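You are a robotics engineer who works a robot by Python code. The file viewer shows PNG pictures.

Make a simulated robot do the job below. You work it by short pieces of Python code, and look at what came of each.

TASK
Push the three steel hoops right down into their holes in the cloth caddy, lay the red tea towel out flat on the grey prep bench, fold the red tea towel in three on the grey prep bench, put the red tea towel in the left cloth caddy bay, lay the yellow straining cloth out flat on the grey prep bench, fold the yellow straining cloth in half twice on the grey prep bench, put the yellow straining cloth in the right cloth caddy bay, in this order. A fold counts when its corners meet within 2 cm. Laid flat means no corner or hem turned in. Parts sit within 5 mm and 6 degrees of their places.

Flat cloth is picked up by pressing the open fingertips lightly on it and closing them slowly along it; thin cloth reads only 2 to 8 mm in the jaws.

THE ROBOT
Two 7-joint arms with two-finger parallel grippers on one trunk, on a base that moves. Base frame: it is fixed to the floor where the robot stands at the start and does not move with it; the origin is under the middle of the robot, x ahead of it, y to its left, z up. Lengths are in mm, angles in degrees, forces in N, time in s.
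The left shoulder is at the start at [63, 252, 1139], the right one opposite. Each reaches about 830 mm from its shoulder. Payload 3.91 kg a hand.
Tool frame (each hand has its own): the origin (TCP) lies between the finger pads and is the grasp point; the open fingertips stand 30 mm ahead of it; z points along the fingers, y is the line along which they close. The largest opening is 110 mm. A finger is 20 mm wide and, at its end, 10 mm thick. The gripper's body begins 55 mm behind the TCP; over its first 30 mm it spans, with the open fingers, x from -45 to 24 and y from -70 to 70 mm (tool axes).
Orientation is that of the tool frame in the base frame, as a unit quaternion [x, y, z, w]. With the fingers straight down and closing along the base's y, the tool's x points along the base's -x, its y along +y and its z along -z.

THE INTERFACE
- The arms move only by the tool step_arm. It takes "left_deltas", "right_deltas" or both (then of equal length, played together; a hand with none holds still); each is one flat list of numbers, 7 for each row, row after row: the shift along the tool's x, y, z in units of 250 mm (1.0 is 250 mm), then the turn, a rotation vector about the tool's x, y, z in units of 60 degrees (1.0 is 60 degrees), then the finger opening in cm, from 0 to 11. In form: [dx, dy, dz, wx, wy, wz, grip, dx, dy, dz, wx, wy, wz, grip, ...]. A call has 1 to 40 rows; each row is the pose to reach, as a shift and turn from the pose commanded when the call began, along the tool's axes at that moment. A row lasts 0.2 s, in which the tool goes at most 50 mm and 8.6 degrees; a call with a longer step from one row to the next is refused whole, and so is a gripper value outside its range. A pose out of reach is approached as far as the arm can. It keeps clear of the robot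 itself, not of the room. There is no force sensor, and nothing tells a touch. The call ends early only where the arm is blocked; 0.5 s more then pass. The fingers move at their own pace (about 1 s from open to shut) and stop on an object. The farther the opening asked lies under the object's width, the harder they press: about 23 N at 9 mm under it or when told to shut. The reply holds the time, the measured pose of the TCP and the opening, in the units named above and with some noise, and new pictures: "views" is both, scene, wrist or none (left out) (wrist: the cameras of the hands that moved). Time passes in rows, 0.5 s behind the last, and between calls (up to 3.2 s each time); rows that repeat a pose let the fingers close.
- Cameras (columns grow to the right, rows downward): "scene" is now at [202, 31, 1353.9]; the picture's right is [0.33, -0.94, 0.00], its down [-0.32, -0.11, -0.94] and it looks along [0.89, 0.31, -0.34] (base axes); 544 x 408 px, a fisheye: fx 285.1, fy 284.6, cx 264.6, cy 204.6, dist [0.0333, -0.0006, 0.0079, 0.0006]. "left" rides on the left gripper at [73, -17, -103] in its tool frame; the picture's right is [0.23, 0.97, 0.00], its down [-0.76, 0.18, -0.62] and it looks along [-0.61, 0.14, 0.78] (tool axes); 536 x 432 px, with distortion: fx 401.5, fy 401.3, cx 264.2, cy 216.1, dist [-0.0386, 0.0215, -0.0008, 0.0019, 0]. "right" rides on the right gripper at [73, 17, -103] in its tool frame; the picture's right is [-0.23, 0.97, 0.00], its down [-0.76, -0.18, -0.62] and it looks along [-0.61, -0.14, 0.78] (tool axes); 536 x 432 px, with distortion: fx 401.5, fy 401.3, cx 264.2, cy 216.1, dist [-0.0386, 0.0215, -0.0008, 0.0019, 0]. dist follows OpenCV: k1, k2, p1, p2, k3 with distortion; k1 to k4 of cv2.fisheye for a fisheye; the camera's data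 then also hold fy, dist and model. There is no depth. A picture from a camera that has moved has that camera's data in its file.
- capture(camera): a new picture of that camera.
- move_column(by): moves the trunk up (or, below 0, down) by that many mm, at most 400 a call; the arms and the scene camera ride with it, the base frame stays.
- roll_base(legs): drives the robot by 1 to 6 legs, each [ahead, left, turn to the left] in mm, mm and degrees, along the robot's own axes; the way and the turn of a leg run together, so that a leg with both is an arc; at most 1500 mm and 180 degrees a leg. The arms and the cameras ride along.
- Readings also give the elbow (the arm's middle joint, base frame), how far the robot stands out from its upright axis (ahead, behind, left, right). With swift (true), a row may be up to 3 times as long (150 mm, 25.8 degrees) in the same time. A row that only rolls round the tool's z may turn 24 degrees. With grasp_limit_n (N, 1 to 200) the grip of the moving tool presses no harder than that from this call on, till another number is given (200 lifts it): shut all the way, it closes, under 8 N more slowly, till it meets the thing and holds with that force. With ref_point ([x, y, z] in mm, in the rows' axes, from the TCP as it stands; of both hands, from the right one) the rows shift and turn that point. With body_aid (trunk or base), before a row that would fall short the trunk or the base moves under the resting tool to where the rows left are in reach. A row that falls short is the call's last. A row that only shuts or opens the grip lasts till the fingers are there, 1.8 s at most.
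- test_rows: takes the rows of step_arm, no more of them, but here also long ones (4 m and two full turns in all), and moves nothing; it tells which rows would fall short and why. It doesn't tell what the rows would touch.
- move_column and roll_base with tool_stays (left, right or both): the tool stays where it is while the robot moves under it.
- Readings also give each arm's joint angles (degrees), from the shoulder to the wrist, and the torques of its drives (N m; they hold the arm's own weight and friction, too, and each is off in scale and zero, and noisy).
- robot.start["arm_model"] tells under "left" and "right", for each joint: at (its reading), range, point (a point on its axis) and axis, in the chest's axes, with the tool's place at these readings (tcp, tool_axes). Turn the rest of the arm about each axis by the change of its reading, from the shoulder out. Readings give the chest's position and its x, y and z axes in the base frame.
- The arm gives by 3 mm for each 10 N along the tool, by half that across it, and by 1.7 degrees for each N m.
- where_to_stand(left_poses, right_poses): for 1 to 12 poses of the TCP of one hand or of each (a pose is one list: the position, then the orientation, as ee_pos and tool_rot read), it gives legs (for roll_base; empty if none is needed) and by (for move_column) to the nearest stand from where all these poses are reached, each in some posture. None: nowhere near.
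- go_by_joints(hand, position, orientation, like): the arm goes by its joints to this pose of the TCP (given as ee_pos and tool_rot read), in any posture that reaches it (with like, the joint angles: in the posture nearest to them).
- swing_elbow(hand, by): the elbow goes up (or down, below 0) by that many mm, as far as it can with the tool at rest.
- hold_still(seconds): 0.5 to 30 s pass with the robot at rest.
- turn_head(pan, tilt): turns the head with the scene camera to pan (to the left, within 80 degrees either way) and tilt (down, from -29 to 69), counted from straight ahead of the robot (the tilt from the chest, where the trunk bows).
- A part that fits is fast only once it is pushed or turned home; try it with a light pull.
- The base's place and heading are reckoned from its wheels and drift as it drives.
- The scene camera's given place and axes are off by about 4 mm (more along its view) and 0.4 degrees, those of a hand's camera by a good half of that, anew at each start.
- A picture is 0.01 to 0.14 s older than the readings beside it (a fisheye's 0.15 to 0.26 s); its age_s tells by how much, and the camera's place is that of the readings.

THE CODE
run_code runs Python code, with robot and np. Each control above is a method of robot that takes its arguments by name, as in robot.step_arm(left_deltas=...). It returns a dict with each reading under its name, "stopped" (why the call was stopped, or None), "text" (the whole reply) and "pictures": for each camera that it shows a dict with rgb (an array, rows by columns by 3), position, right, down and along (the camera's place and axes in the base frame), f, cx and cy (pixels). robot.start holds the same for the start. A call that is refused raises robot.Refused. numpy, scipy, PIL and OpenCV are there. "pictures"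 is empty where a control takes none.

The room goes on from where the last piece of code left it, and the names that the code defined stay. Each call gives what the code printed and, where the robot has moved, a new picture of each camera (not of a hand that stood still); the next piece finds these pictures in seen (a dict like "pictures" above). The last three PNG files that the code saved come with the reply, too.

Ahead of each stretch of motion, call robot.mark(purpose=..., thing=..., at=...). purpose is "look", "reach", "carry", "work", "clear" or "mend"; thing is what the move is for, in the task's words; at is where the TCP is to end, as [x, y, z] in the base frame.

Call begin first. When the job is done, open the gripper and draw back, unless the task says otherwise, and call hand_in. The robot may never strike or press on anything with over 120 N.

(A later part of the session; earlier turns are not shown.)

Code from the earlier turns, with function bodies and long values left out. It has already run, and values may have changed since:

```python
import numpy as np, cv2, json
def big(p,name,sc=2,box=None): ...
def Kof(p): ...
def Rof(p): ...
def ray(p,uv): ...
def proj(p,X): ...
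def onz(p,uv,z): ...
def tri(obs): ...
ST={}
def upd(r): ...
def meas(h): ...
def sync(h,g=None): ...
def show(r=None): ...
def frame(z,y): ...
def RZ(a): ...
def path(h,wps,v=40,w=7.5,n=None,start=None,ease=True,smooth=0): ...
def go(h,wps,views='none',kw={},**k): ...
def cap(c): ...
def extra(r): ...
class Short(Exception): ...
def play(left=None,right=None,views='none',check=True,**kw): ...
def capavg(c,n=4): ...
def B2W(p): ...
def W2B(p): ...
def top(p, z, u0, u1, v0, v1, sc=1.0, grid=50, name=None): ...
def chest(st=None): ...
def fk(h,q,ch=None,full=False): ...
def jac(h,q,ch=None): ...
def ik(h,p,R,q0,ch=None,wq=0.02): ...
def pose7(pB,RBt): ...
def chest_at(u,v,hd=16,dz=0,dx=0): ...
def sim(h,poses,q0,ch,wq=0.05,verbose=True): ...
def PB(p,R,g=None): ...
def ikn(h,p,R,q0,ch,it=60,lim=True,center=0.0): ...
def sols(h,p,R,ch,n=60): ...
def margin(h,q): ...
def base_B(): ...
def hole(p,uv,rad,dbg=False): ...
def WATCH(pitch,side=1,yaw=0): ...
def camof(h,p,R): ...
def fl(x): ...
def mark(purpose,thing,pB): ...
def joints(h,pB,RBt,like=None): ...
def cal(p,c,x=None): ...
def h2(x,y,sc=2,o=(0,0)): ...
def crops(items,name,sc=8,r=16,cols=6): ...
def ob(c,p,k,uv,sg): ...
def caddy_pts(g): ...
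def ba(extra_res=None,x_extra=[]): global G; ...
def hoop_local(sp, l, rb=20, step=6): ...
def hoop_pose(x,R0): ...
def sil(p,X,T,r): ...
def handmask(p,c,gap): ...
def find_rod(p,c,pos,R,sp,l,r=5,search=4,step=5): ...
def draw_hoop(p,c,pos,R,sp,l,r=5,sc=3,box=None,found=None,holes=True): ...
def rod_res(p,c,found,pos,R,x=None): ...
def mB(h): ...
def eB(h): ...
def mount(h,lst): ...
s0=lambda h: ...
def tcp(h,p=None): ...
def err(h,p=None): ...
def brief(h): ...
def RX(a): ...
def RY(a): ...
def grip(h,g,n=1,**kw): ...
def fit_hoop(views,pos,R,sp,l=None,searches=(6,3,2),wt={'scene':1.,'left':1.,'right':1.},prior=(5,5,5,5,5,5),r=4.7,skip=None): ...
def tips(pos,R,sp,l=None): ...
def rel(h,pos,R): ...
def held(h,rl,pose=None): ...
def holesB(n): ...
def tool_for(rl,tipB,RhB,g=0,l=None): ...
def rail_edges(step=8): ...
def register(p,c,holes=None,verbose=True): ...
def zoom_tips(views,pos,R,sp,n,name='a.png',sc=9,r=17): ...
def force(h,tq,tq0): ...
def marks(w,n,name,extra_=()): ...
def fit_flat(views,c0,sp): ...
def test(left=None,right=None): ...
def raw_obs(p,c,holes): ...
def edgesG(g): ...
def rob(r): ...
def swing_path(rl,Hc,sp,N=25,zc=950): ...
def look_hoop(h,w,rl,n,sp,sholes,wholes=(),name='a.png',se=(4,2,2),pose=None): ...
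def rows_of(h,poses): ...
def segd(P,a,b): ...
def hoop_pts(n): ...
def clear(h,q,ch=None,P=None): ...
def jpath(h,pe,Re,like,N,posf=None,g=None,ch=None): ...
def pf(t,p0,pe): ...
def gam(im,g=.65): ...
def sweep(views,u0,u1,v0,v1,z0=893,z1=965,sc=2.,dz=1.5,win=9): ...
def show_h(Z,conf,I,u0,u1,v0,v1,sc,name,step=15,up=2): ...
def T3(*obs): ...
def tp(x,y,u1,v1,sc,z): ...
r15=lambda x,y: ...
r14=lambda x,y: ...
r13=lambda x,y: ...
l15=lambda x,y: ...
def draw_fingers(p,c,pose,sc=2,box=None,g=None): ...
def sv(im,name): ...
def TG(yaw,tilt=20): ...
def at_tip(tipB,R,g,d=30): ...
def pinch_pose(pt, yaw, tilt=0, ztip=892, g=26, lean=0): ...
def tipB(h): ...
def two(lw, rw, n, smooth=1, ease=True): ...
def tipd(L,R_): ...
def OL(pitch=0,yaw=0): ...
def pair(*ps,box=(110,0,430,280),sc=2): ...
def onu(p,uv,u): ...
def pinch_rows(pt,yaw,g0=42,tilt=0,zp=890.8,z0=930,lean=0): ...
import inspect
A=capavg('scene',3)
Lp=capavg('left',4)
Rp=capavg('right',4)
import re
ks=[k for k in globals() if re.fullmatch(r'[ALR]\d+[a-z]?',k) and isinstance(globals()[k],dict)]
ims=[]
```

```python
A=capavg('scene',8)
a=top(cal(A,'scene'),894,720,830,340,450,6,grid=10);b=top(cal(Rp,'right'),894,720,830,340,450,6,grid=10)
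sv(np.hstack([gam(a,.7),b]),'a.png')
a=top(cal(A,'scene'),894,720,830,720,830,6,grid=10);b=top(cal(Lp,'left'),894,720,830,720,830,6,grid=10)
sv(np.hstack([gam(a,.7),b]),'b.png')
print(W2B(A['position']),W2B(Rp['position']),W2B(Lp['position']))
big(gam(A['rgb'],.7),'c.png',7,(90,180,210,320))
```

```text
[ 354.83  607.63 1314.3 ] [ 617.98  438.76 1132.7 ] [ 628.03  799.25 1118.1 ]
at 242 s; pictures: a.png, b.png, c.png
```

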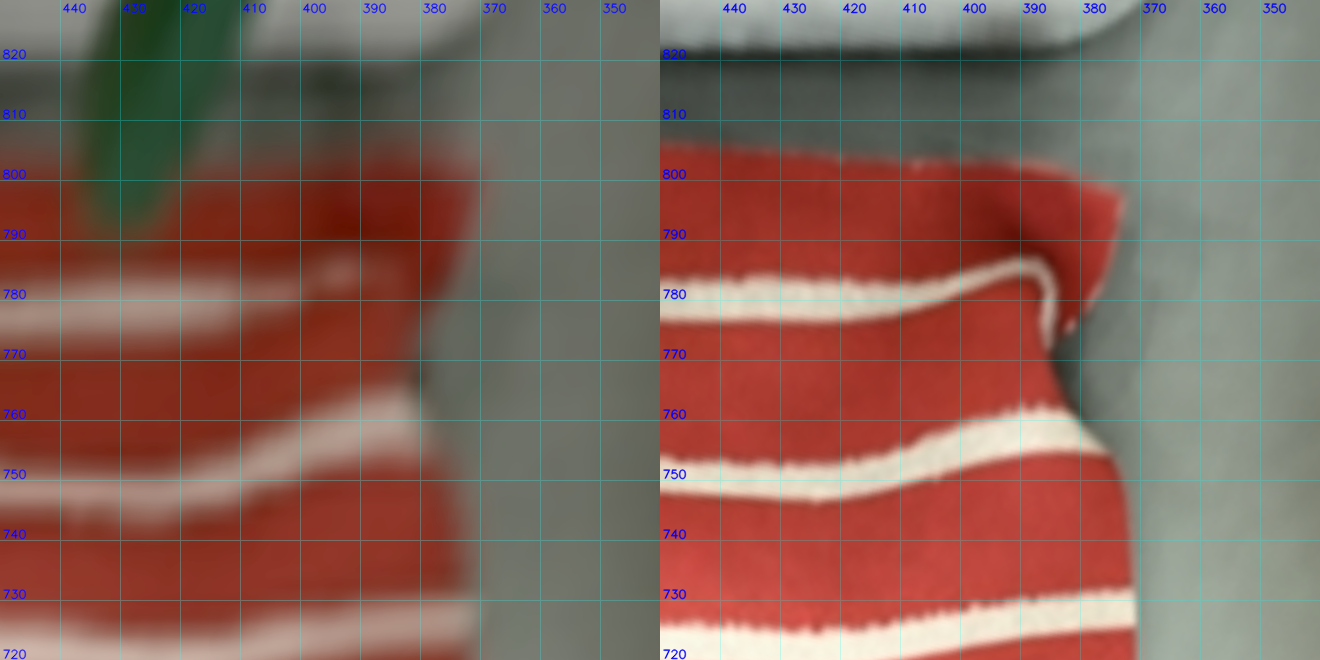

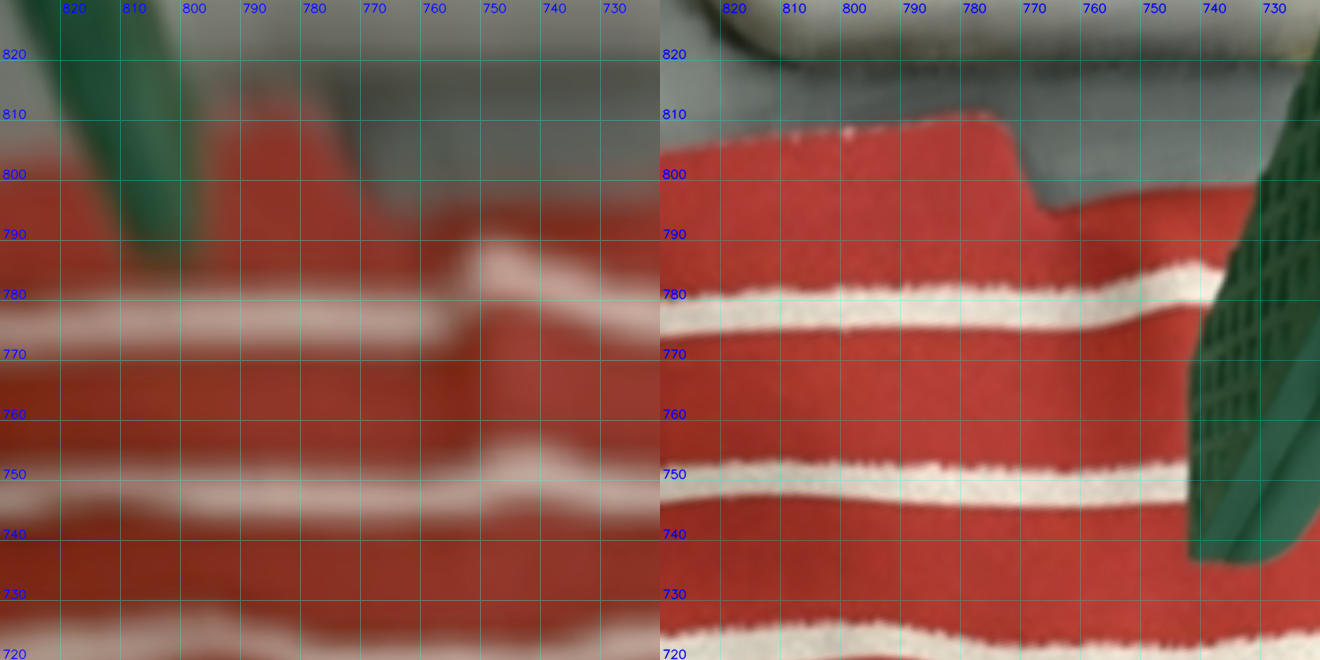

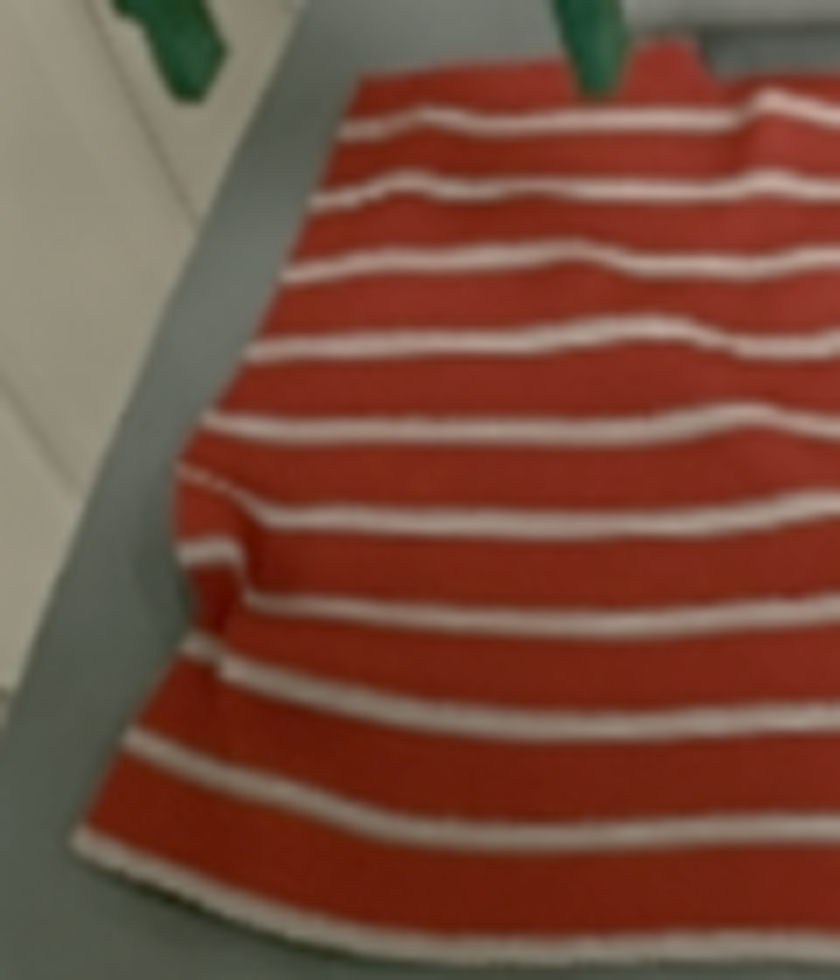

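```python
ims=[]
for k in ['A20','A21','A22','A25','A26','A27','A28','A29','A31']:
    if k in globals():
        im=cv2.resize(globals()[k]['rgb'][60:400,50:500],None,fx=1.25,fy=1.25,interpolation=cv2.INTER_CUBIC)
        cv2.putText(im,k,(5,20),0,.7,(255,255,0),2);ims.append(gam(im,.8))
while len(ims)%3: ims.append(np.zeros_like(ims[0]))
sv(np.vstack([np.hstack(ims[i:i+3]) for i in range(0,len(ims),3)]),'a.png')
```

```text
at 242 s; pictures: a.png
```

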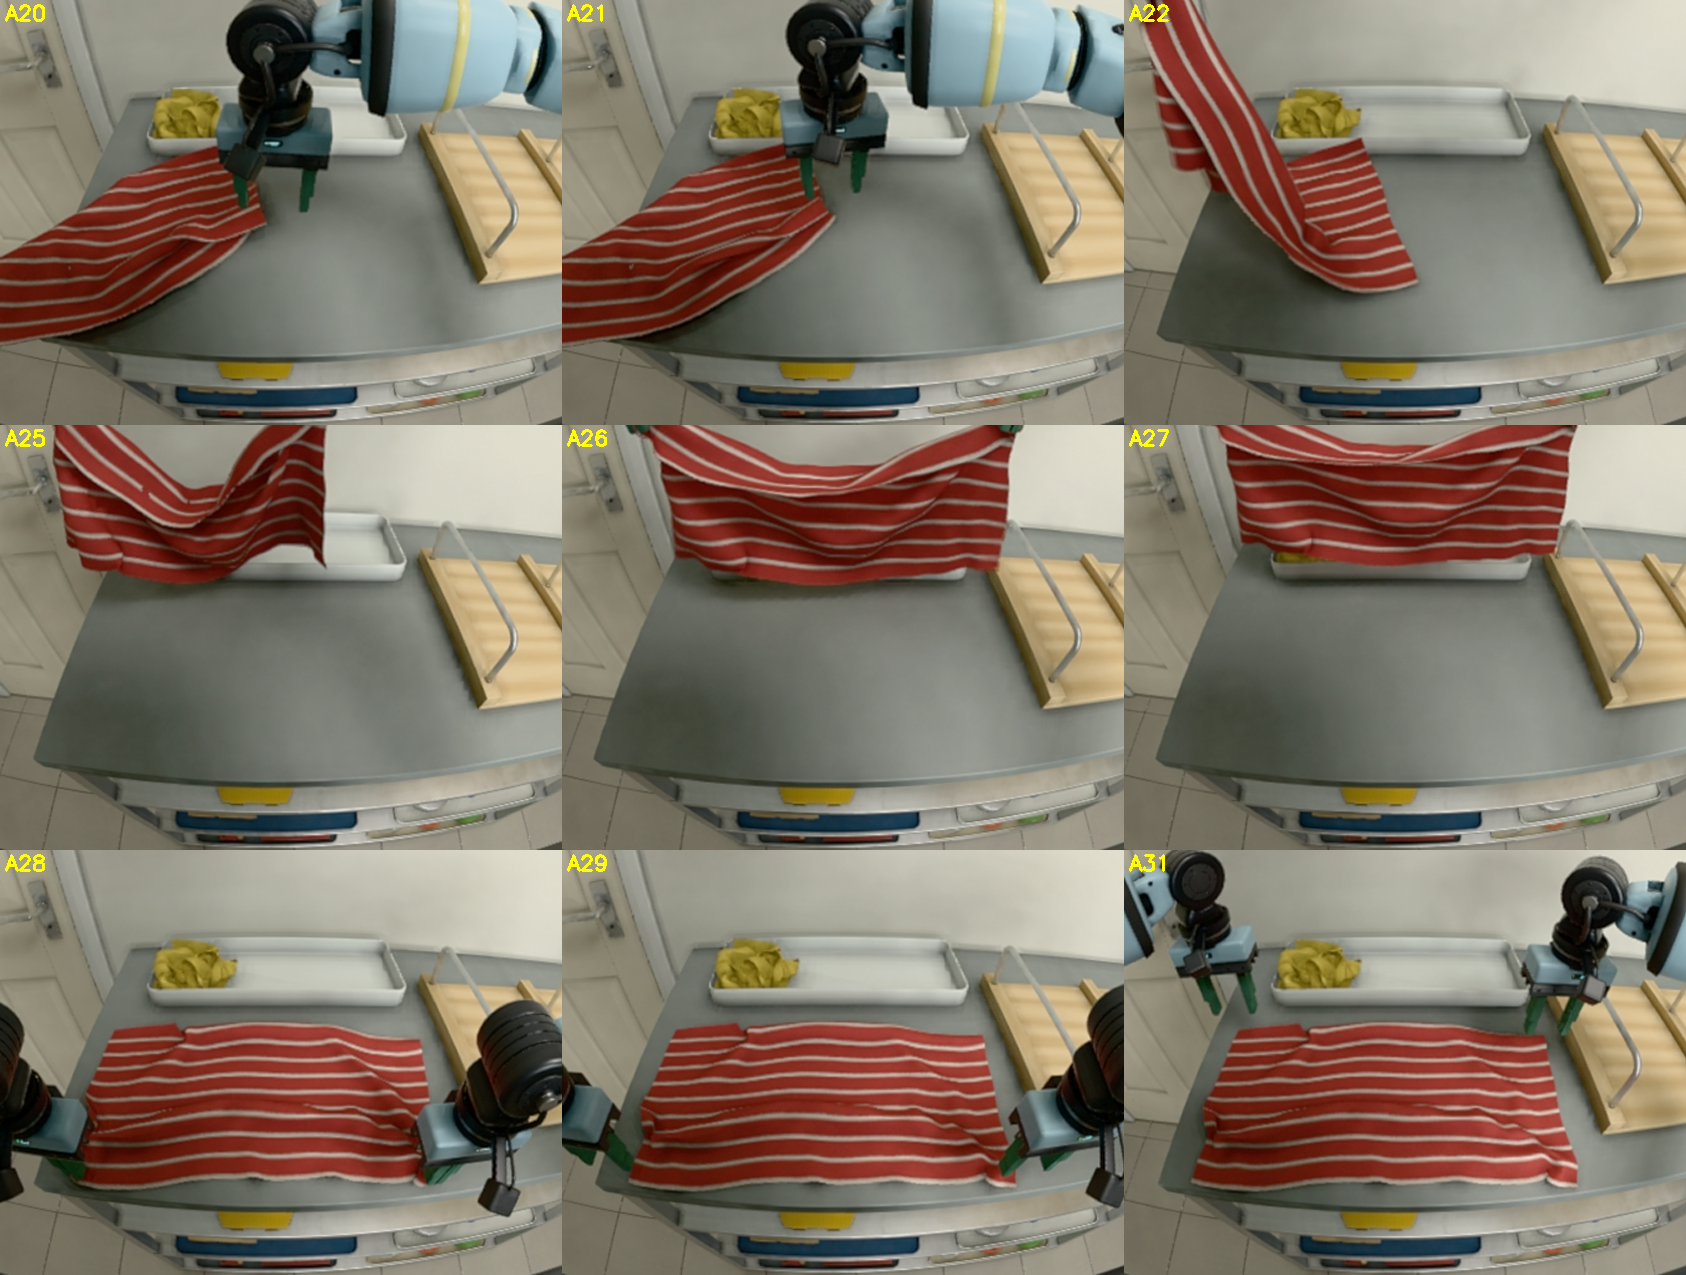

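```python
mark('reach','red tea towel',[612,872,922])
Lw=[pinch_pose([612,872],90,0,945,85)];Rw=[pinch_pose([766,386],-90,0,945,42)]
L,R_=two(Lw,Rw,[12])
print(test(L,R_))
r=play(L,R_)
show()
A38=capavg('scene',3);L38=capavg('left',2);R38=capavg('right',2)
pair(L38,R38,box=(60,0,476,330),sc=2)
a=top(cal(L38,'left'),894,540,700,820,920,4,grid=10);b=top(cal(R38,'right'),894,690,850,340,440,4,grid=10)
sv(np.hstack([a,b]),'b.png')
```

```text
every row is in reach
left [ 349.3 1006.8  975. ] z [-0.0, 0.003, -1.0] y [-0.961, -0.277, -0.0] gap 85.6 err [ 1.36 -0.11 -0.  ] rerr 0.2
   q [122.7, 56.3, -94.6, 115.7, 93.7, -89.3, 149.3] tq [20.87, -1.98, 7.08, -0.18, 0.07, 0.06, 0.05] elb [105.0, 1193.2, 1164.3]
right [629.6 582.7 975.9] z [-0.003, -0.0, -1.0] y [0.96, 0.28, -0.003] gap 41.9 err [-0.33  0.51  0.9 ] rerr 0.3
   q [127.3, 31.6, -105.4, 75.2, -78.1, 83.4, -48.6] tq [22.85, 0.24, 7.58, -1.33, 0.0, 0.0, 0.0] elb [440.8, 338.5, 1193.1]
t 245.2 stopped None base [-14.6, 627.6, 16.1] chest [29.1, 639.6, 1154.1] trunk [-405.0, 109.0] out [661.0, 288.0, 580.0, 478.0]
at 245 s; pictures: scene, right, left, a.png, b.png
```

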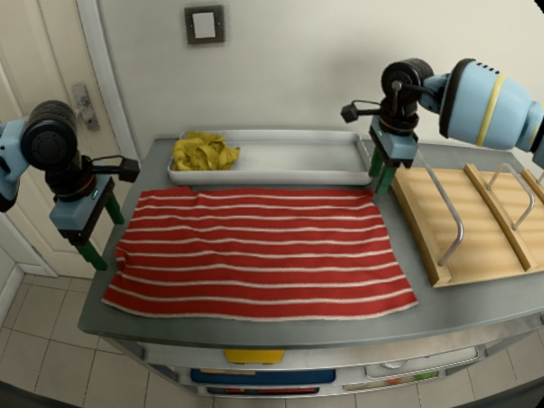

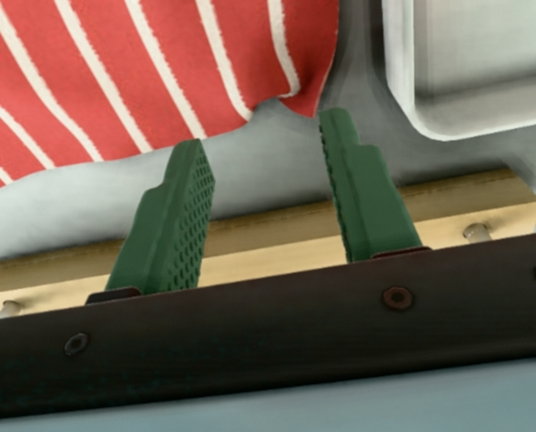

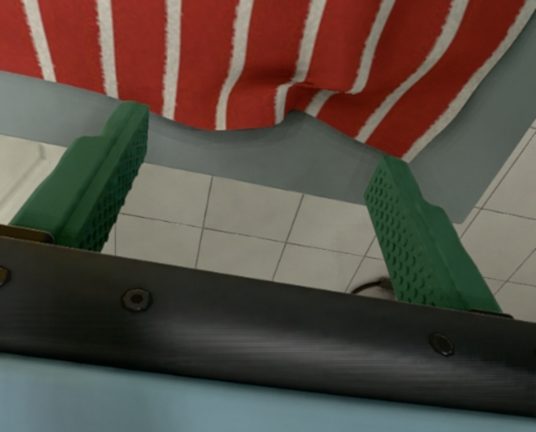

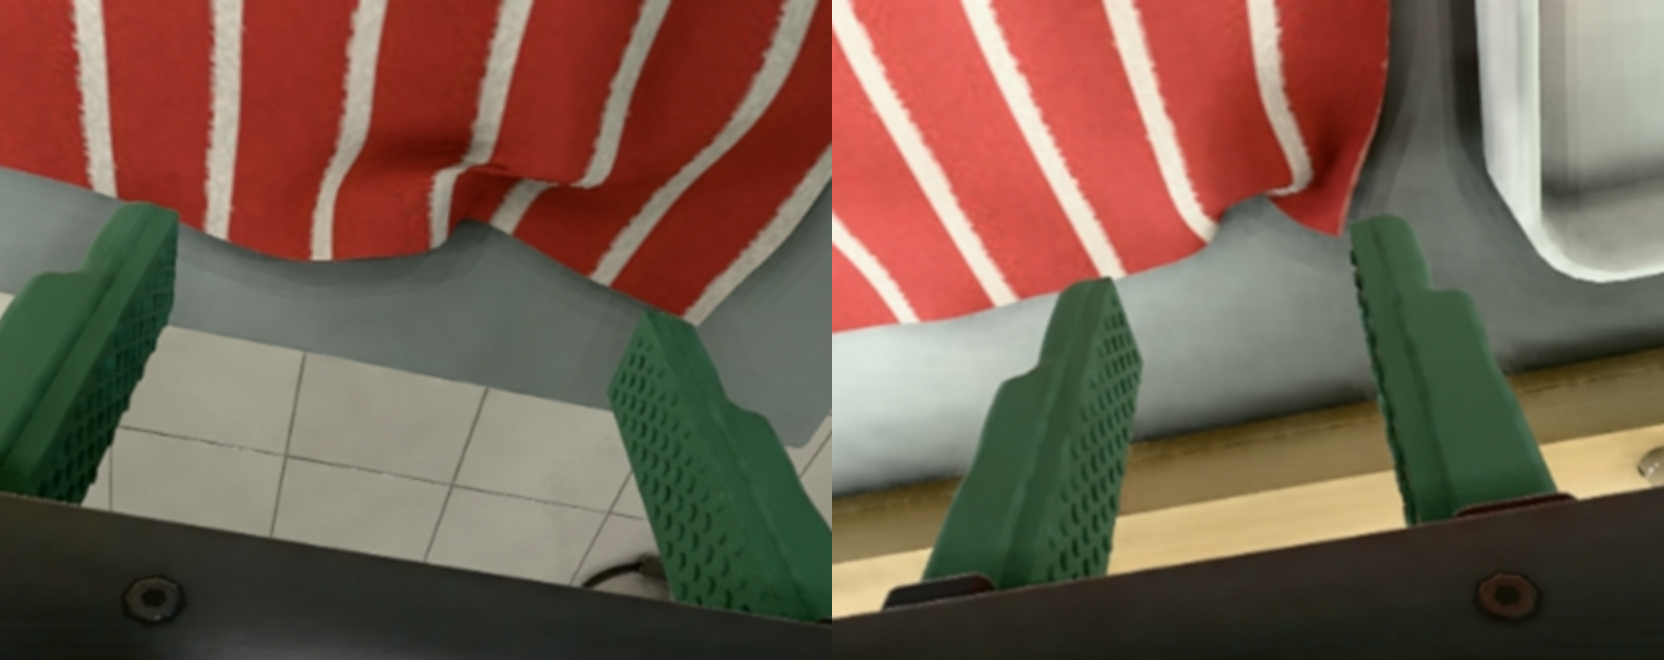

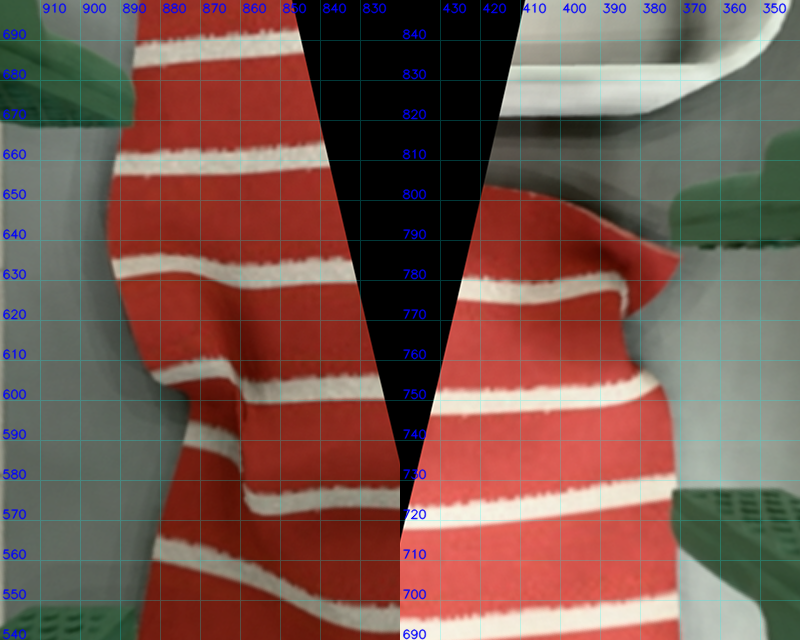

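```python
mark('work','red tea towel',[590,868,921])
def spread(pt,yaw,g0,g1,du,zp=890.2,n=7,zup=945):
    pt=np.array(pt,float);du=np.array(du,float)
    a=[pinch_pose(pt,yaw,0,z,g0) for z in(930,912,900,894,zp,zp)]
    a+=[pinch_pose(pt+du*t,yaw,0,zp,g0+(g1-g0)*t) for t in np.linspace(0,1,n+1)[1:]]
    a+=[pinch_pose(pt+du,yaw,0,z,g1) for z in(zp,897,915,935,zup)]
    return a
L=spread([599,868],90,66,108,[-19,0]);R_=spread([763,389],-90,40,76,[-9,0])
r=play(L,R_)
A39=capavg('scene',3);L39=capavg('left',2);R39=capavg('right',2)
pair(L39,R39,box=(60,0,476,330),sc=2)
top(cal(A39,'scene'),894,470,900,320,940,1.6,name='b.png')
```

```text
at 249 s; pictures: scene, right, left, a.png, b.png
```

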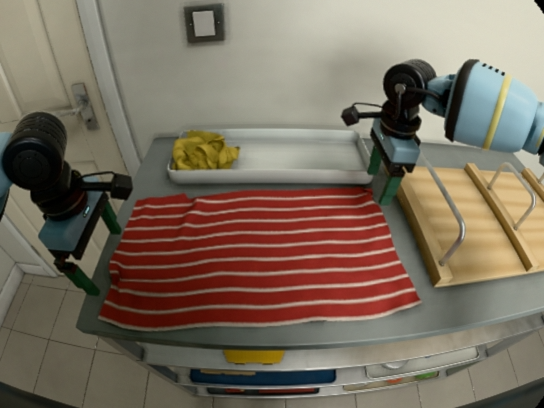

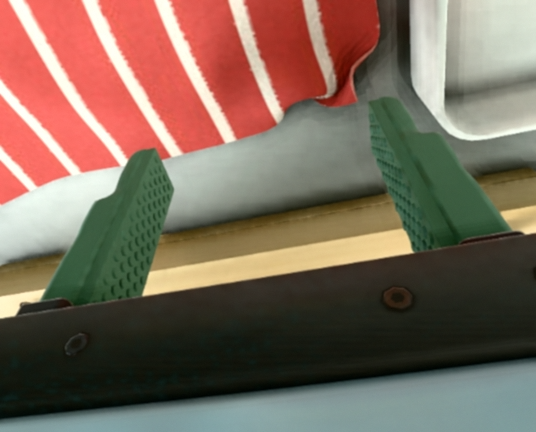

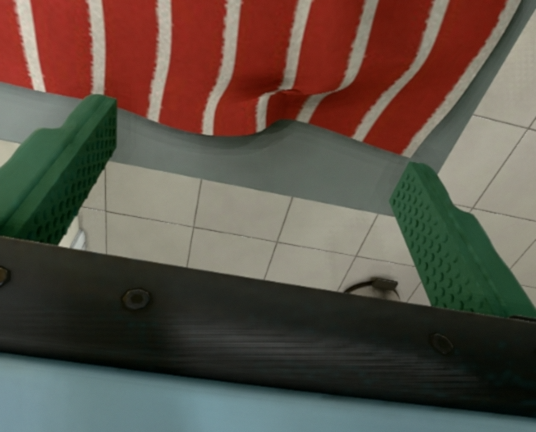

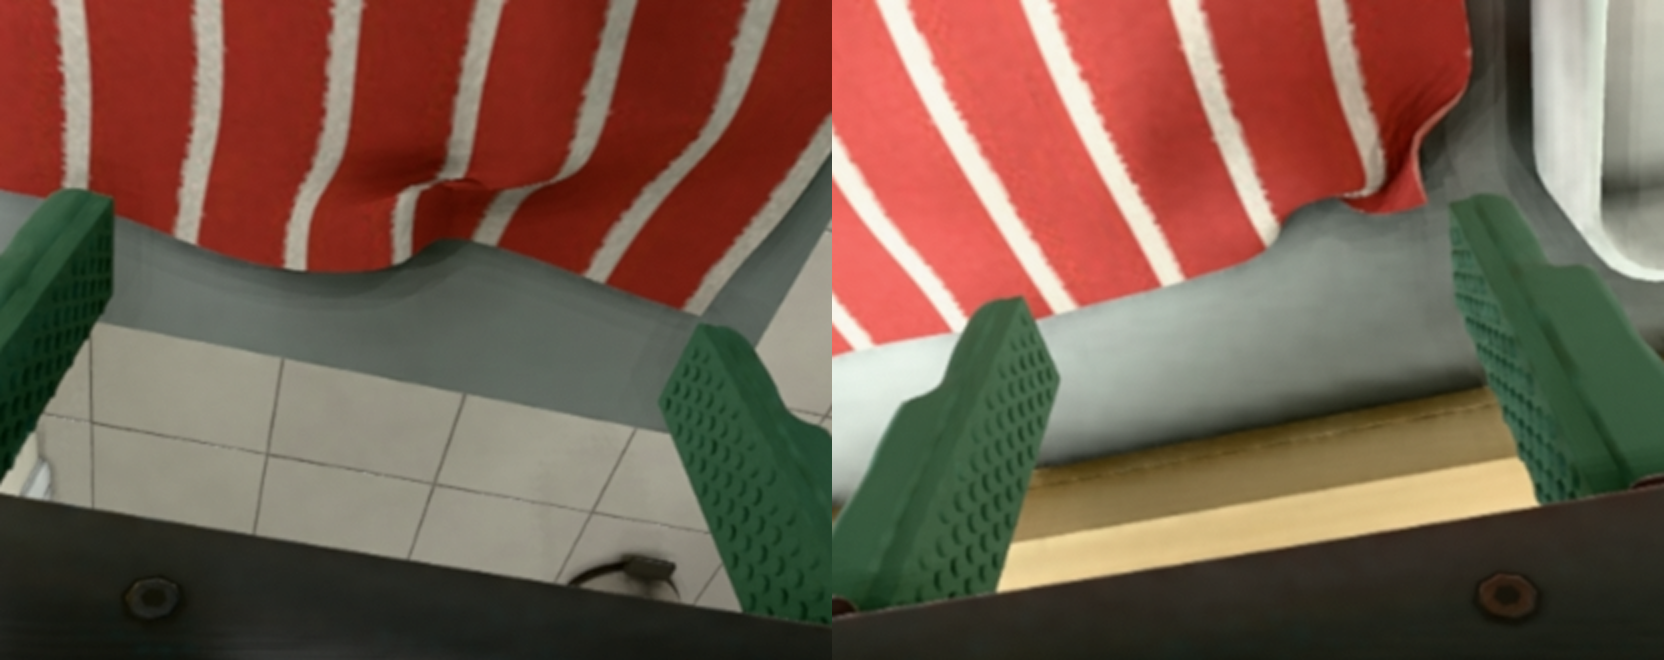

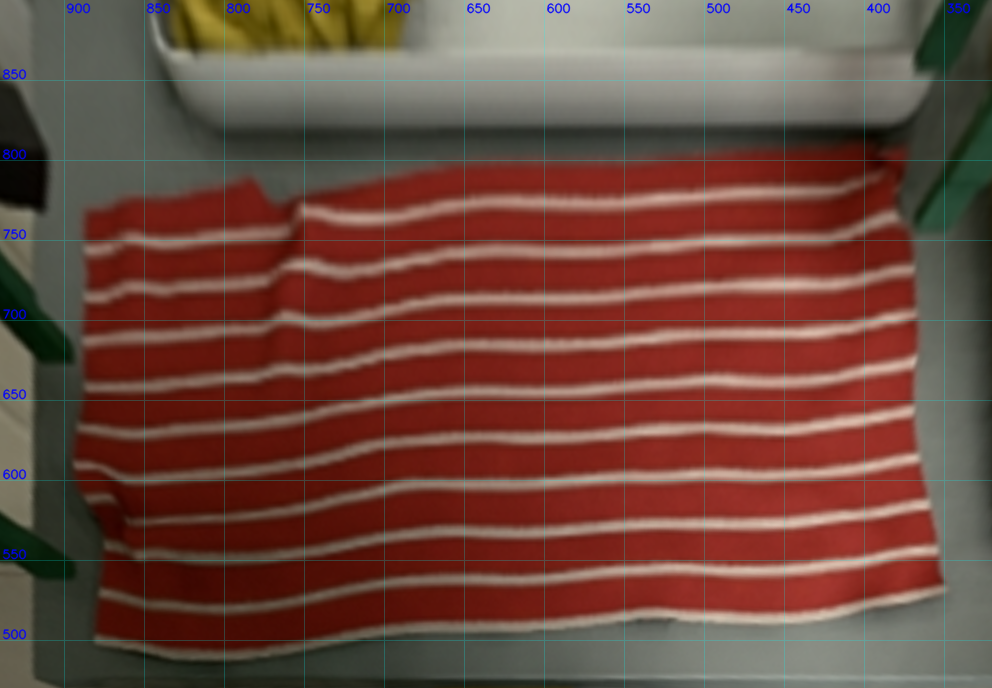

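```python
mark('reach','red tea towel',[508,852,921])
Lw=[pinch_pose([660,866],50,0,970,80),pinch_pose([752,860],5,0,960,48),pinch_pose([761,858],0,0,940,42)]
Rw=[pinch_pose([660,520],-50,0,985,60),pinch_pose([520,810],-5,0,965,42),pinch_pose([508,852],0,0,940,42)]
L,R_=two(Lw,Rw,[6,8,2],smooth=2)
print(test(L,R_))
r=play(L,R_)
show()
A40=capavg('scene',3);L40=capavg('left',2);R40=capavg('right',2)
a=top(cal(L40,'left'),894,700,820,800,920,5,grid=10);b=top(cal(R40,'right'),894,460,580,800,920,5,grid=10)
sv(np.hstack([a,b]),'b.png')
```

```text
right hand would fall short: row 15, 16, 17, 18 (row 15: the arm would meet the robot's body; short by 34.0 mm and 6.0 degrees; no clear posture reaches the last pose from here; it does with the base 0.0 mm ahead and 100.0 to the left; it does with the tool turned by [29.0, 8.0, 0.0] degrees about the base axes; with body_aid the robot looks for a place from which the rows are in reach)
Traceback (most recent call last):
  File "code106", line 6, in <module>
    r=play(L,R_)
  File "code5", line 12, in play
    if 'fall short' in t: raise Short(t)
                          ^^^^^^^^^^^^^^
Short: right hand would fall short: row 15, 16, 17, 18 (row 15: the arm would meet the robot's body; short by 34.0 mm and 6.0 degrees; no clear posture reaches the last pose from here; it does with the base 0.0 mm ahead and 100.0 to the left; it does with the tool turned by [29.0, 8.0, 0.0] degrees about the base axes; with body_aid the robot looks for a place from which the rows are in reach)
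at 249 s; pictures: scene
```

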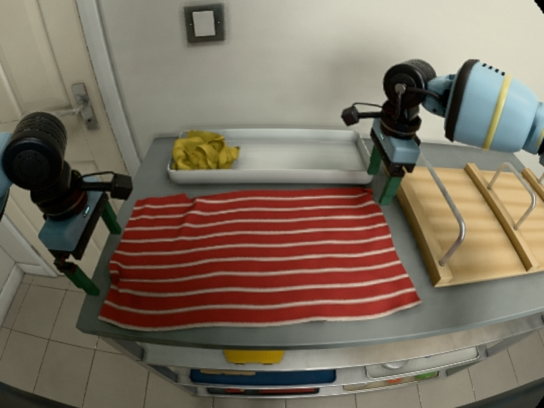

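```python
mark('reach','red tea towel',[508,852,921])
r=upd(robot.roll_base(legs=[[0,80,0]]));print(extra(r),base_B())
sync('left');sync('right');print(tipB('left'),tipB('right'))
A=capavg('scene',3)
top(cal(A,'scene'),894,470,900,320,940,1.6,name='b.png')
Lw=[pinch_pose([660,905],50,0,970,80),pinch_pose([752,862],5,0,960,48),pinch_pose([761,858],0,0,940,42)]
Rw=[pinch_pose([660,580],-50,0,985,60),pinch_pose([520,810],-5,0,965,42),pinch_pose([508,852],0,0,940,42)]
L,R_=two(Lw,Rw,[6,7,2],smooth=2)
print(test(L,R_))
```

```text
[] (array([159.2 , 686.51]), 16.2)
[579.5  950.07 944.2 ] [754.86 470.68 944.6 ]
every row is in reach
at 251 s; pictures: scene, right, left, b.png
```

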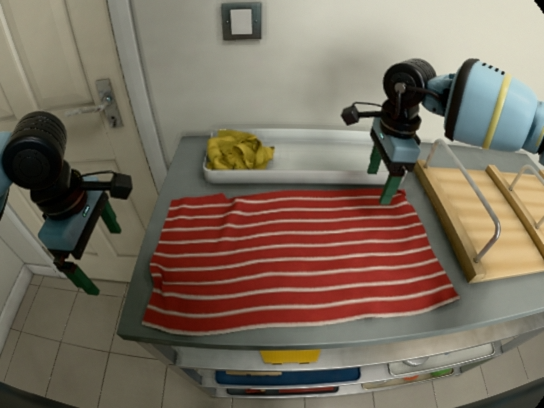

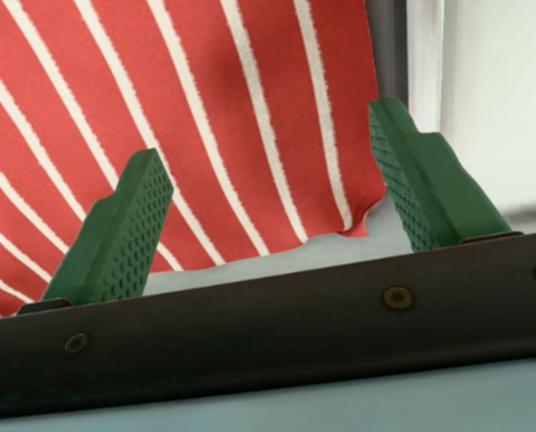

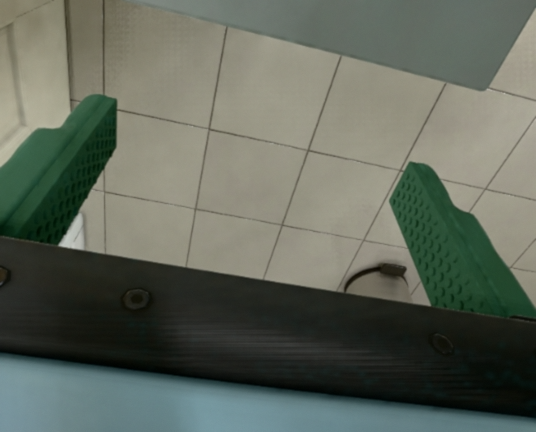

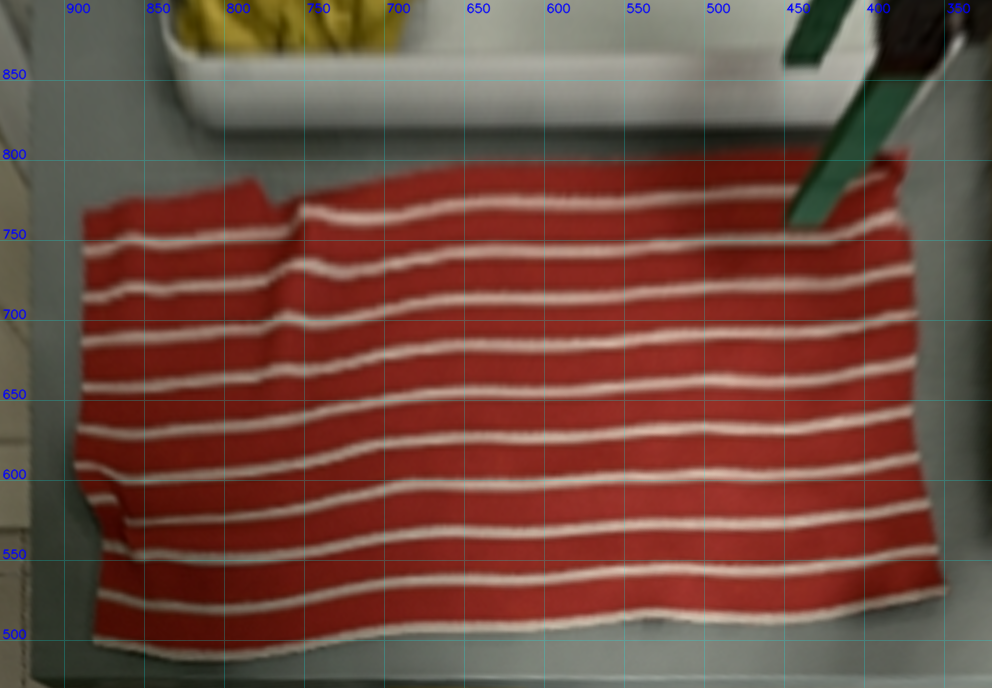

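```python
r=play(L,R_)
show()
A40=capavg('scene',3);L40=capavg('left',2);R40=capavg('right',2)
a=top(cal(L40,'left'),894,700,820,800,920,5,grid=10);b=top(cal(R40,'right'),894,460,580,800,920,5,grid=10)
sv(np.hstack([a,b]),'b.png')
```

```text
left [ 496.4 1035.   969.2] z [-0.008, 0.001, -1.0] y [-0.275, 0.961, 0.003] gap 41.9 err [ 1.38  0.48 -0.8 ] rerr 0.5
   q [119.8, 26.5, -92.9, 74.1, 93.5, -89.9, 47.4] tq [29.59, 0.45, 6.15, 0.33, -0.08, 0.14, 0.11] elb [218.5, 1168.5, 1160.1]
right [253.  960.2 969.2] z [-0.004, 0.001, -1.0] y [-0.275, 0.961, 0.003] gap 42.1 err [-0.48  1.18 -0.8 ] rerr 0.3
   q [122.3, -13.7, -92.0, 87.3, -83.9, 86.7, -79.1] tq [16.5, 1.71, 7.86, -0.67, -0.05, -0.1, 0.09] elb [368.0, 670.1, 1172.0]
t 255.1 stopped None base [-36.3, 704.0, 16.2] chest [6.1, 718.2, 1150.3] trunk [-404.0, 111.0] out [655.0, 289.0, 443.0, 318.0]
at 255 s; pictures: scene, right, left, b.png
```

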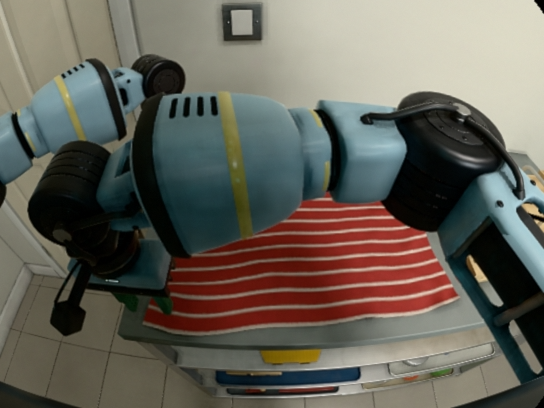

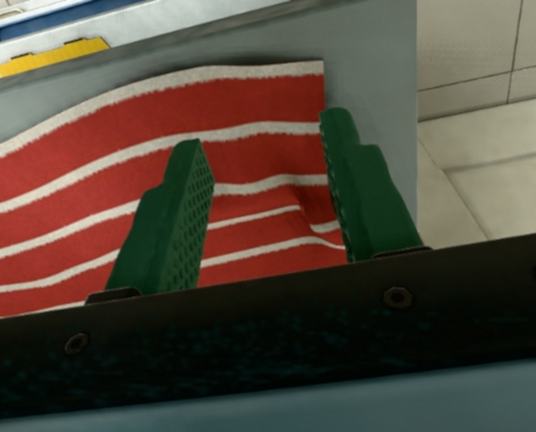

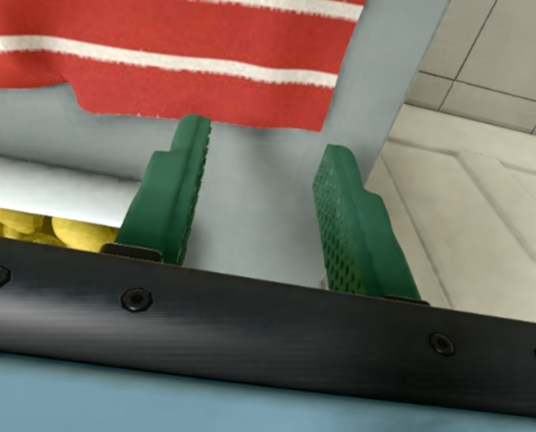

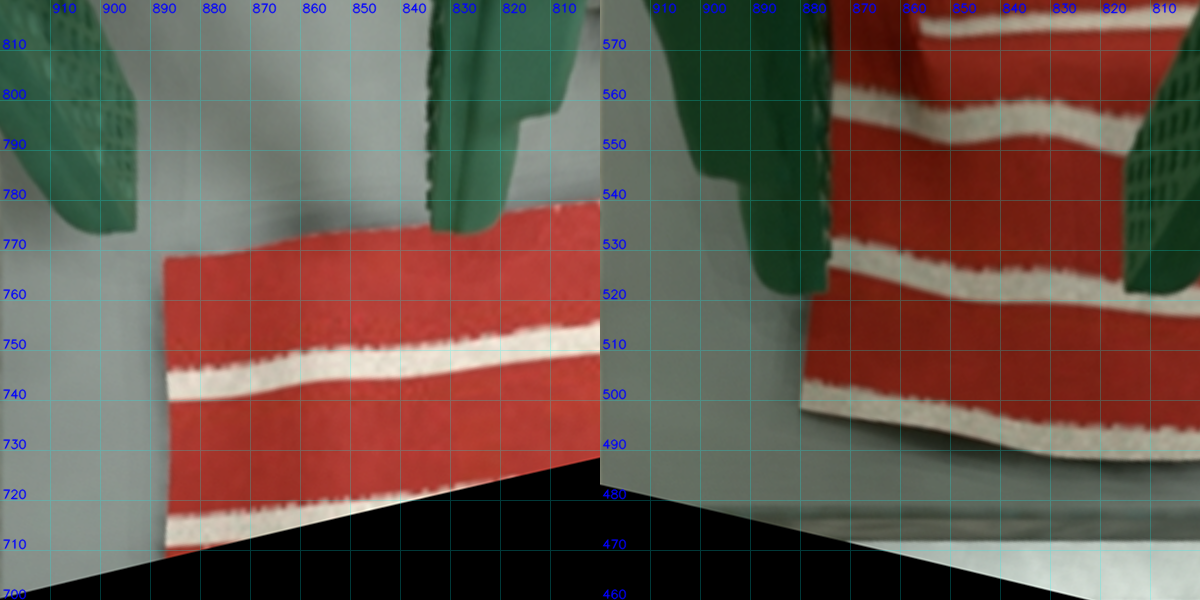

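```python
mark('reach','red tea towel',[502,852,921])
la,lb=pinch_rows([763,859],3);ra,rb=pinch_rows([502,852],-5)
r=play(la+lb,ra+rb)
print(ST['left_finger_gap'],ST['right_finger_gap'])
mark('work','red tea towel',[508,852,945])
L=[pinch_pose([763+3*t,859],3*(1-t),0,891+24*t,0) for t in(.2,.6,1,1)];R_=[pinch_pose([502+3*t,852],-5*(1-t),0,891+24*t,0) for t in(.2,.6,1,1)]
r=play(L,R_)
show()
TQ0={h:np.array(ST[h+'_joint torques']) for h in('left','right')}
L41=capavg('left',2);R41=capavg('right',2)
pair(L41,R41,box=(60,0,476,330),sc=2)
```

```text
2.5 2.5
left [ 499.8 1036.7  943.8] z [0.001, -0.004, -1.0] y [-0.275, 0.961, -0.004] gap 2.7 err [ 0.25 -0.16 -1.2 ] rerr 0.2
   q [116.7, 26.3, -92.1, 73.0, 91.1, -88.2, 46.5] tq [29.96, -0.75, 6.73, 0.54, -0.07, 0.17, 0.08] elb [219.4, 1167.4, 1144.9]
right [250.9 958.9 945.7] z [-0.002, 0.002, -1.0] y [-0.269, 0.963, 0.002] gap 2.5 err [0.31 0.71 0.7 ] rerr 0.4
   q [120.2, -13.9, -94.4, 87.9, -86.1, 84.8, -78.1] tq [16.21, 0.38, 7.76, -0.21, -0.05, -0.1, 0.04] elb [368.7, 674.6, 1159.4]
t 270.4 stopped None base [-36.3, 704.1, 16.2] chest [6.2, 718.2, 1150.2] trunk [-404.0, 111.0] out [659.0, 289.0, 442.0, 319.0]
at 270 s; pictures: scene, right, left, a.png
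```

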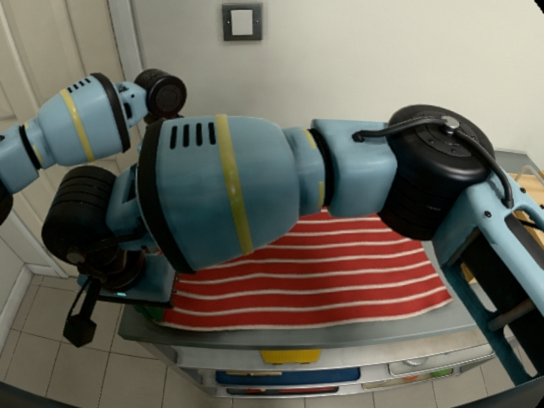

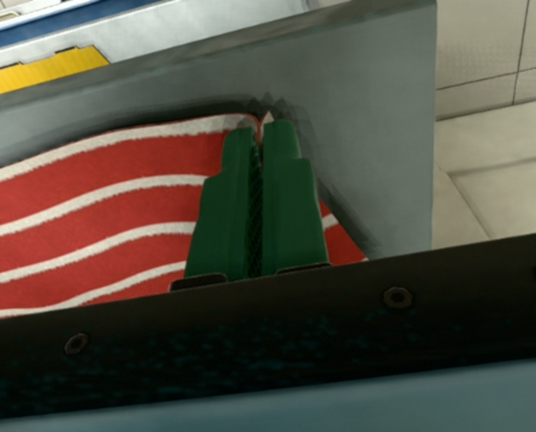

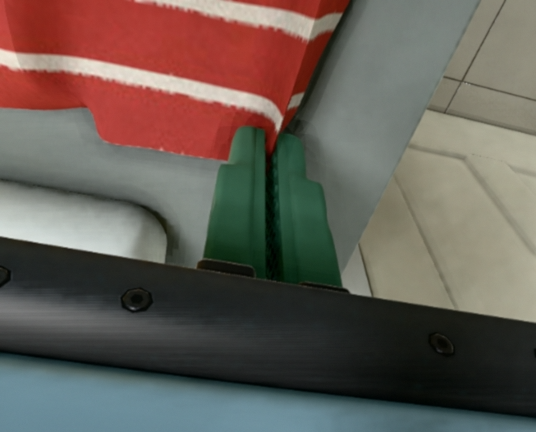

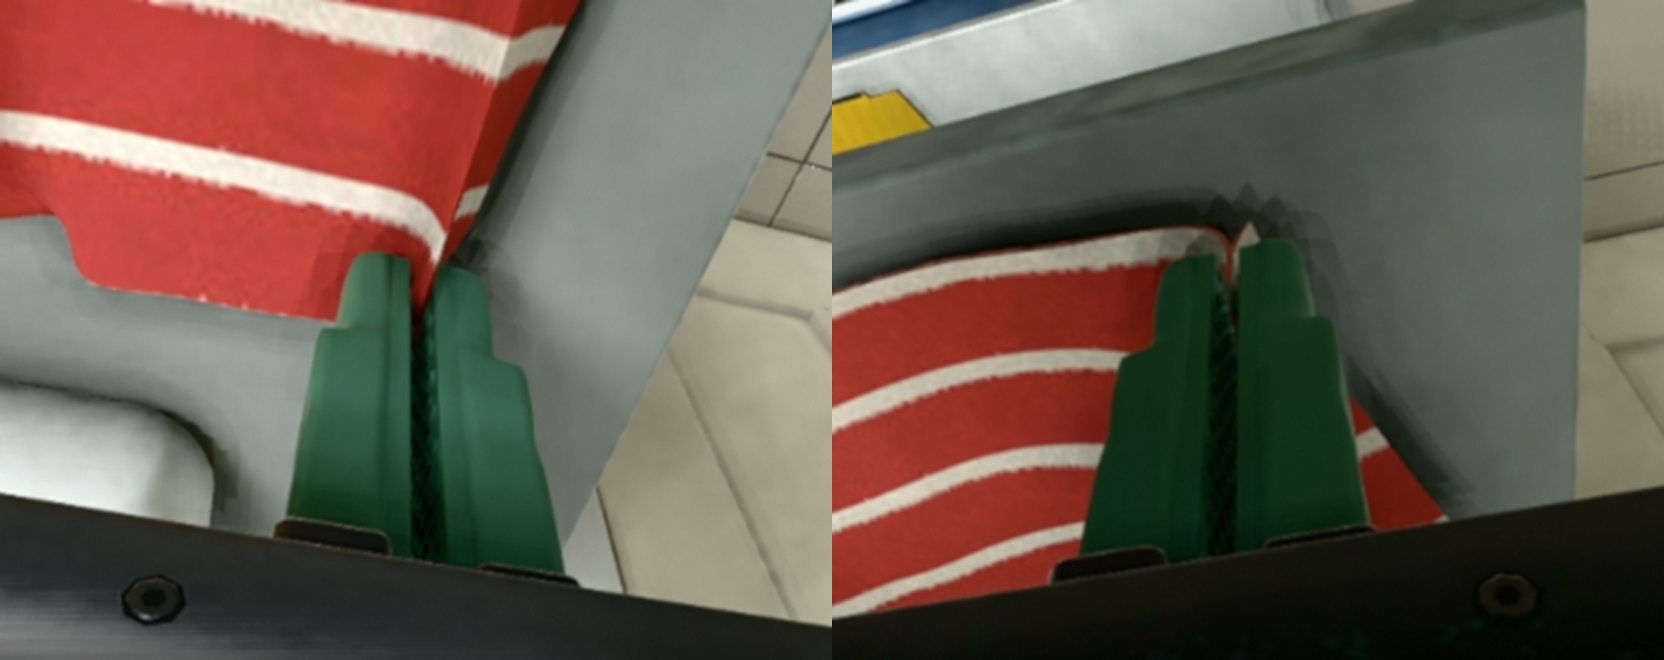

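```python
mark('work','red tea towel',[792,859,945])
def tens():
    o=[]
    for h in('left','right'):
        tq=np.mean([robot.capture(camera=h)[h+'_joint torques'] for _ in range(5)],0)
        f,m=force(h,tq,TQ0[h]);o.append(f.round(1))
    return o
try:
    for h in('left','right'): TQ0[h]=np.mean([robot.capture(camera=h)[h+'_joint torques'] for _ in range(6)],0)
except Exception as e: print('err',e)
for ul,ur in[(783,507),(791,507)]:
    r=play(path('left',[pinch_pose([ul,859],0,0,915,0)],n=3,ease=False),path('right',[pinch_pose([ur,852],0,0,915,0)],n=3,ease=False))
    print(ul-ur,tens(),ST['left_finger_gap'],ST['right_finger_gap'],W2B(meas('left')[0]),W2B(meas('right')[0]))
L42=capavg('left',2);R42=capavg('right',2)
pair(L42,R42,box=(60,0,476,330),sc=2)
```

```text
err 'left_joint torques'
Traceback (most recent call last):
  File "code110", line 13, in <module>
    print(ul-ur,tens(),ST['left_finger_gap'],ST['right_finger_gap'],W2B(meas('left')[0]),W2B(meas('right')[0]))
                ~~~~^^
  File "code110", line 5, in tens
    tq=np.mean([robot.capture(camera=h)[h+'_joint torques'] for _ in range(5)],0)
                ~~~~~~~~~~~~~~~~~~~~~~~^^^^^^^^^^^^^^^^^^^^
KeyError: 'left_joint torques'
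at 271 s; pictures: scene, left
```

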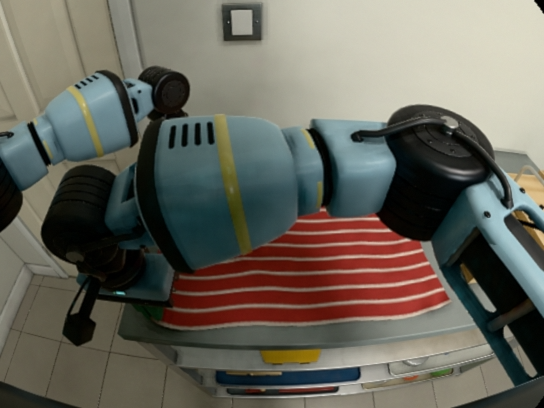

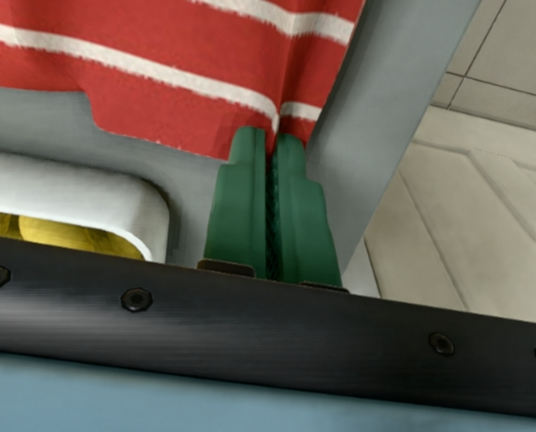

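```python
def tens(): return [force(h,ST[h+'_joint torques'],TQ0[h])[0].round(1) for h in('left','right')]
print(tens());show()
L42=capavg('left',2);R42=capavg('right',2)
pair(L42,R42,box=(60,0,476,330),sc=2)
```

```text
[array([0.8, 1.6, 0.2]), array([-2.2, -2.4,  2.3])]
left [ 516.  1039.7  943.4] z [-0.007, -0.005, -1.0] y [-0.275, 0.961, -0.003] gap 2.7 err [ 0.1  -1.85 -1.6 ] rerr 0.5
   q [116.4, 23.6, -91.8, 66.7, 91.1, -88.5, 42.9] tq [31.06, 0.13, 6.67, 0.04, -0.64, 0.77, 0.02] elb [227.9, 1157.1, 1141.1]
right [253.  960.1 945.5] z [0.002, 0.002, -1.0] y [-0.267, 0.964, 0.002] gap 2.5 err [0.48 1.36 0.5 ] rerr 0.5
   q [120.2, -14.1, -94.4, 87.4, -86.3, 84.8, -78.3] tq [16.33, 0.16, 8.43, 0.57, 0.69, -0.13, 0.0] elb [366.2, 677.3, 1162.2]
t 271.4 stopped None base [-36.3, 704.1, 16.2] chest [6.2, 718.3, 1150.3] trunk [-404.0, 111.0] out [677.0, 289.0, 427.0, 319.0]
at 271 s; pictures: a.png
```

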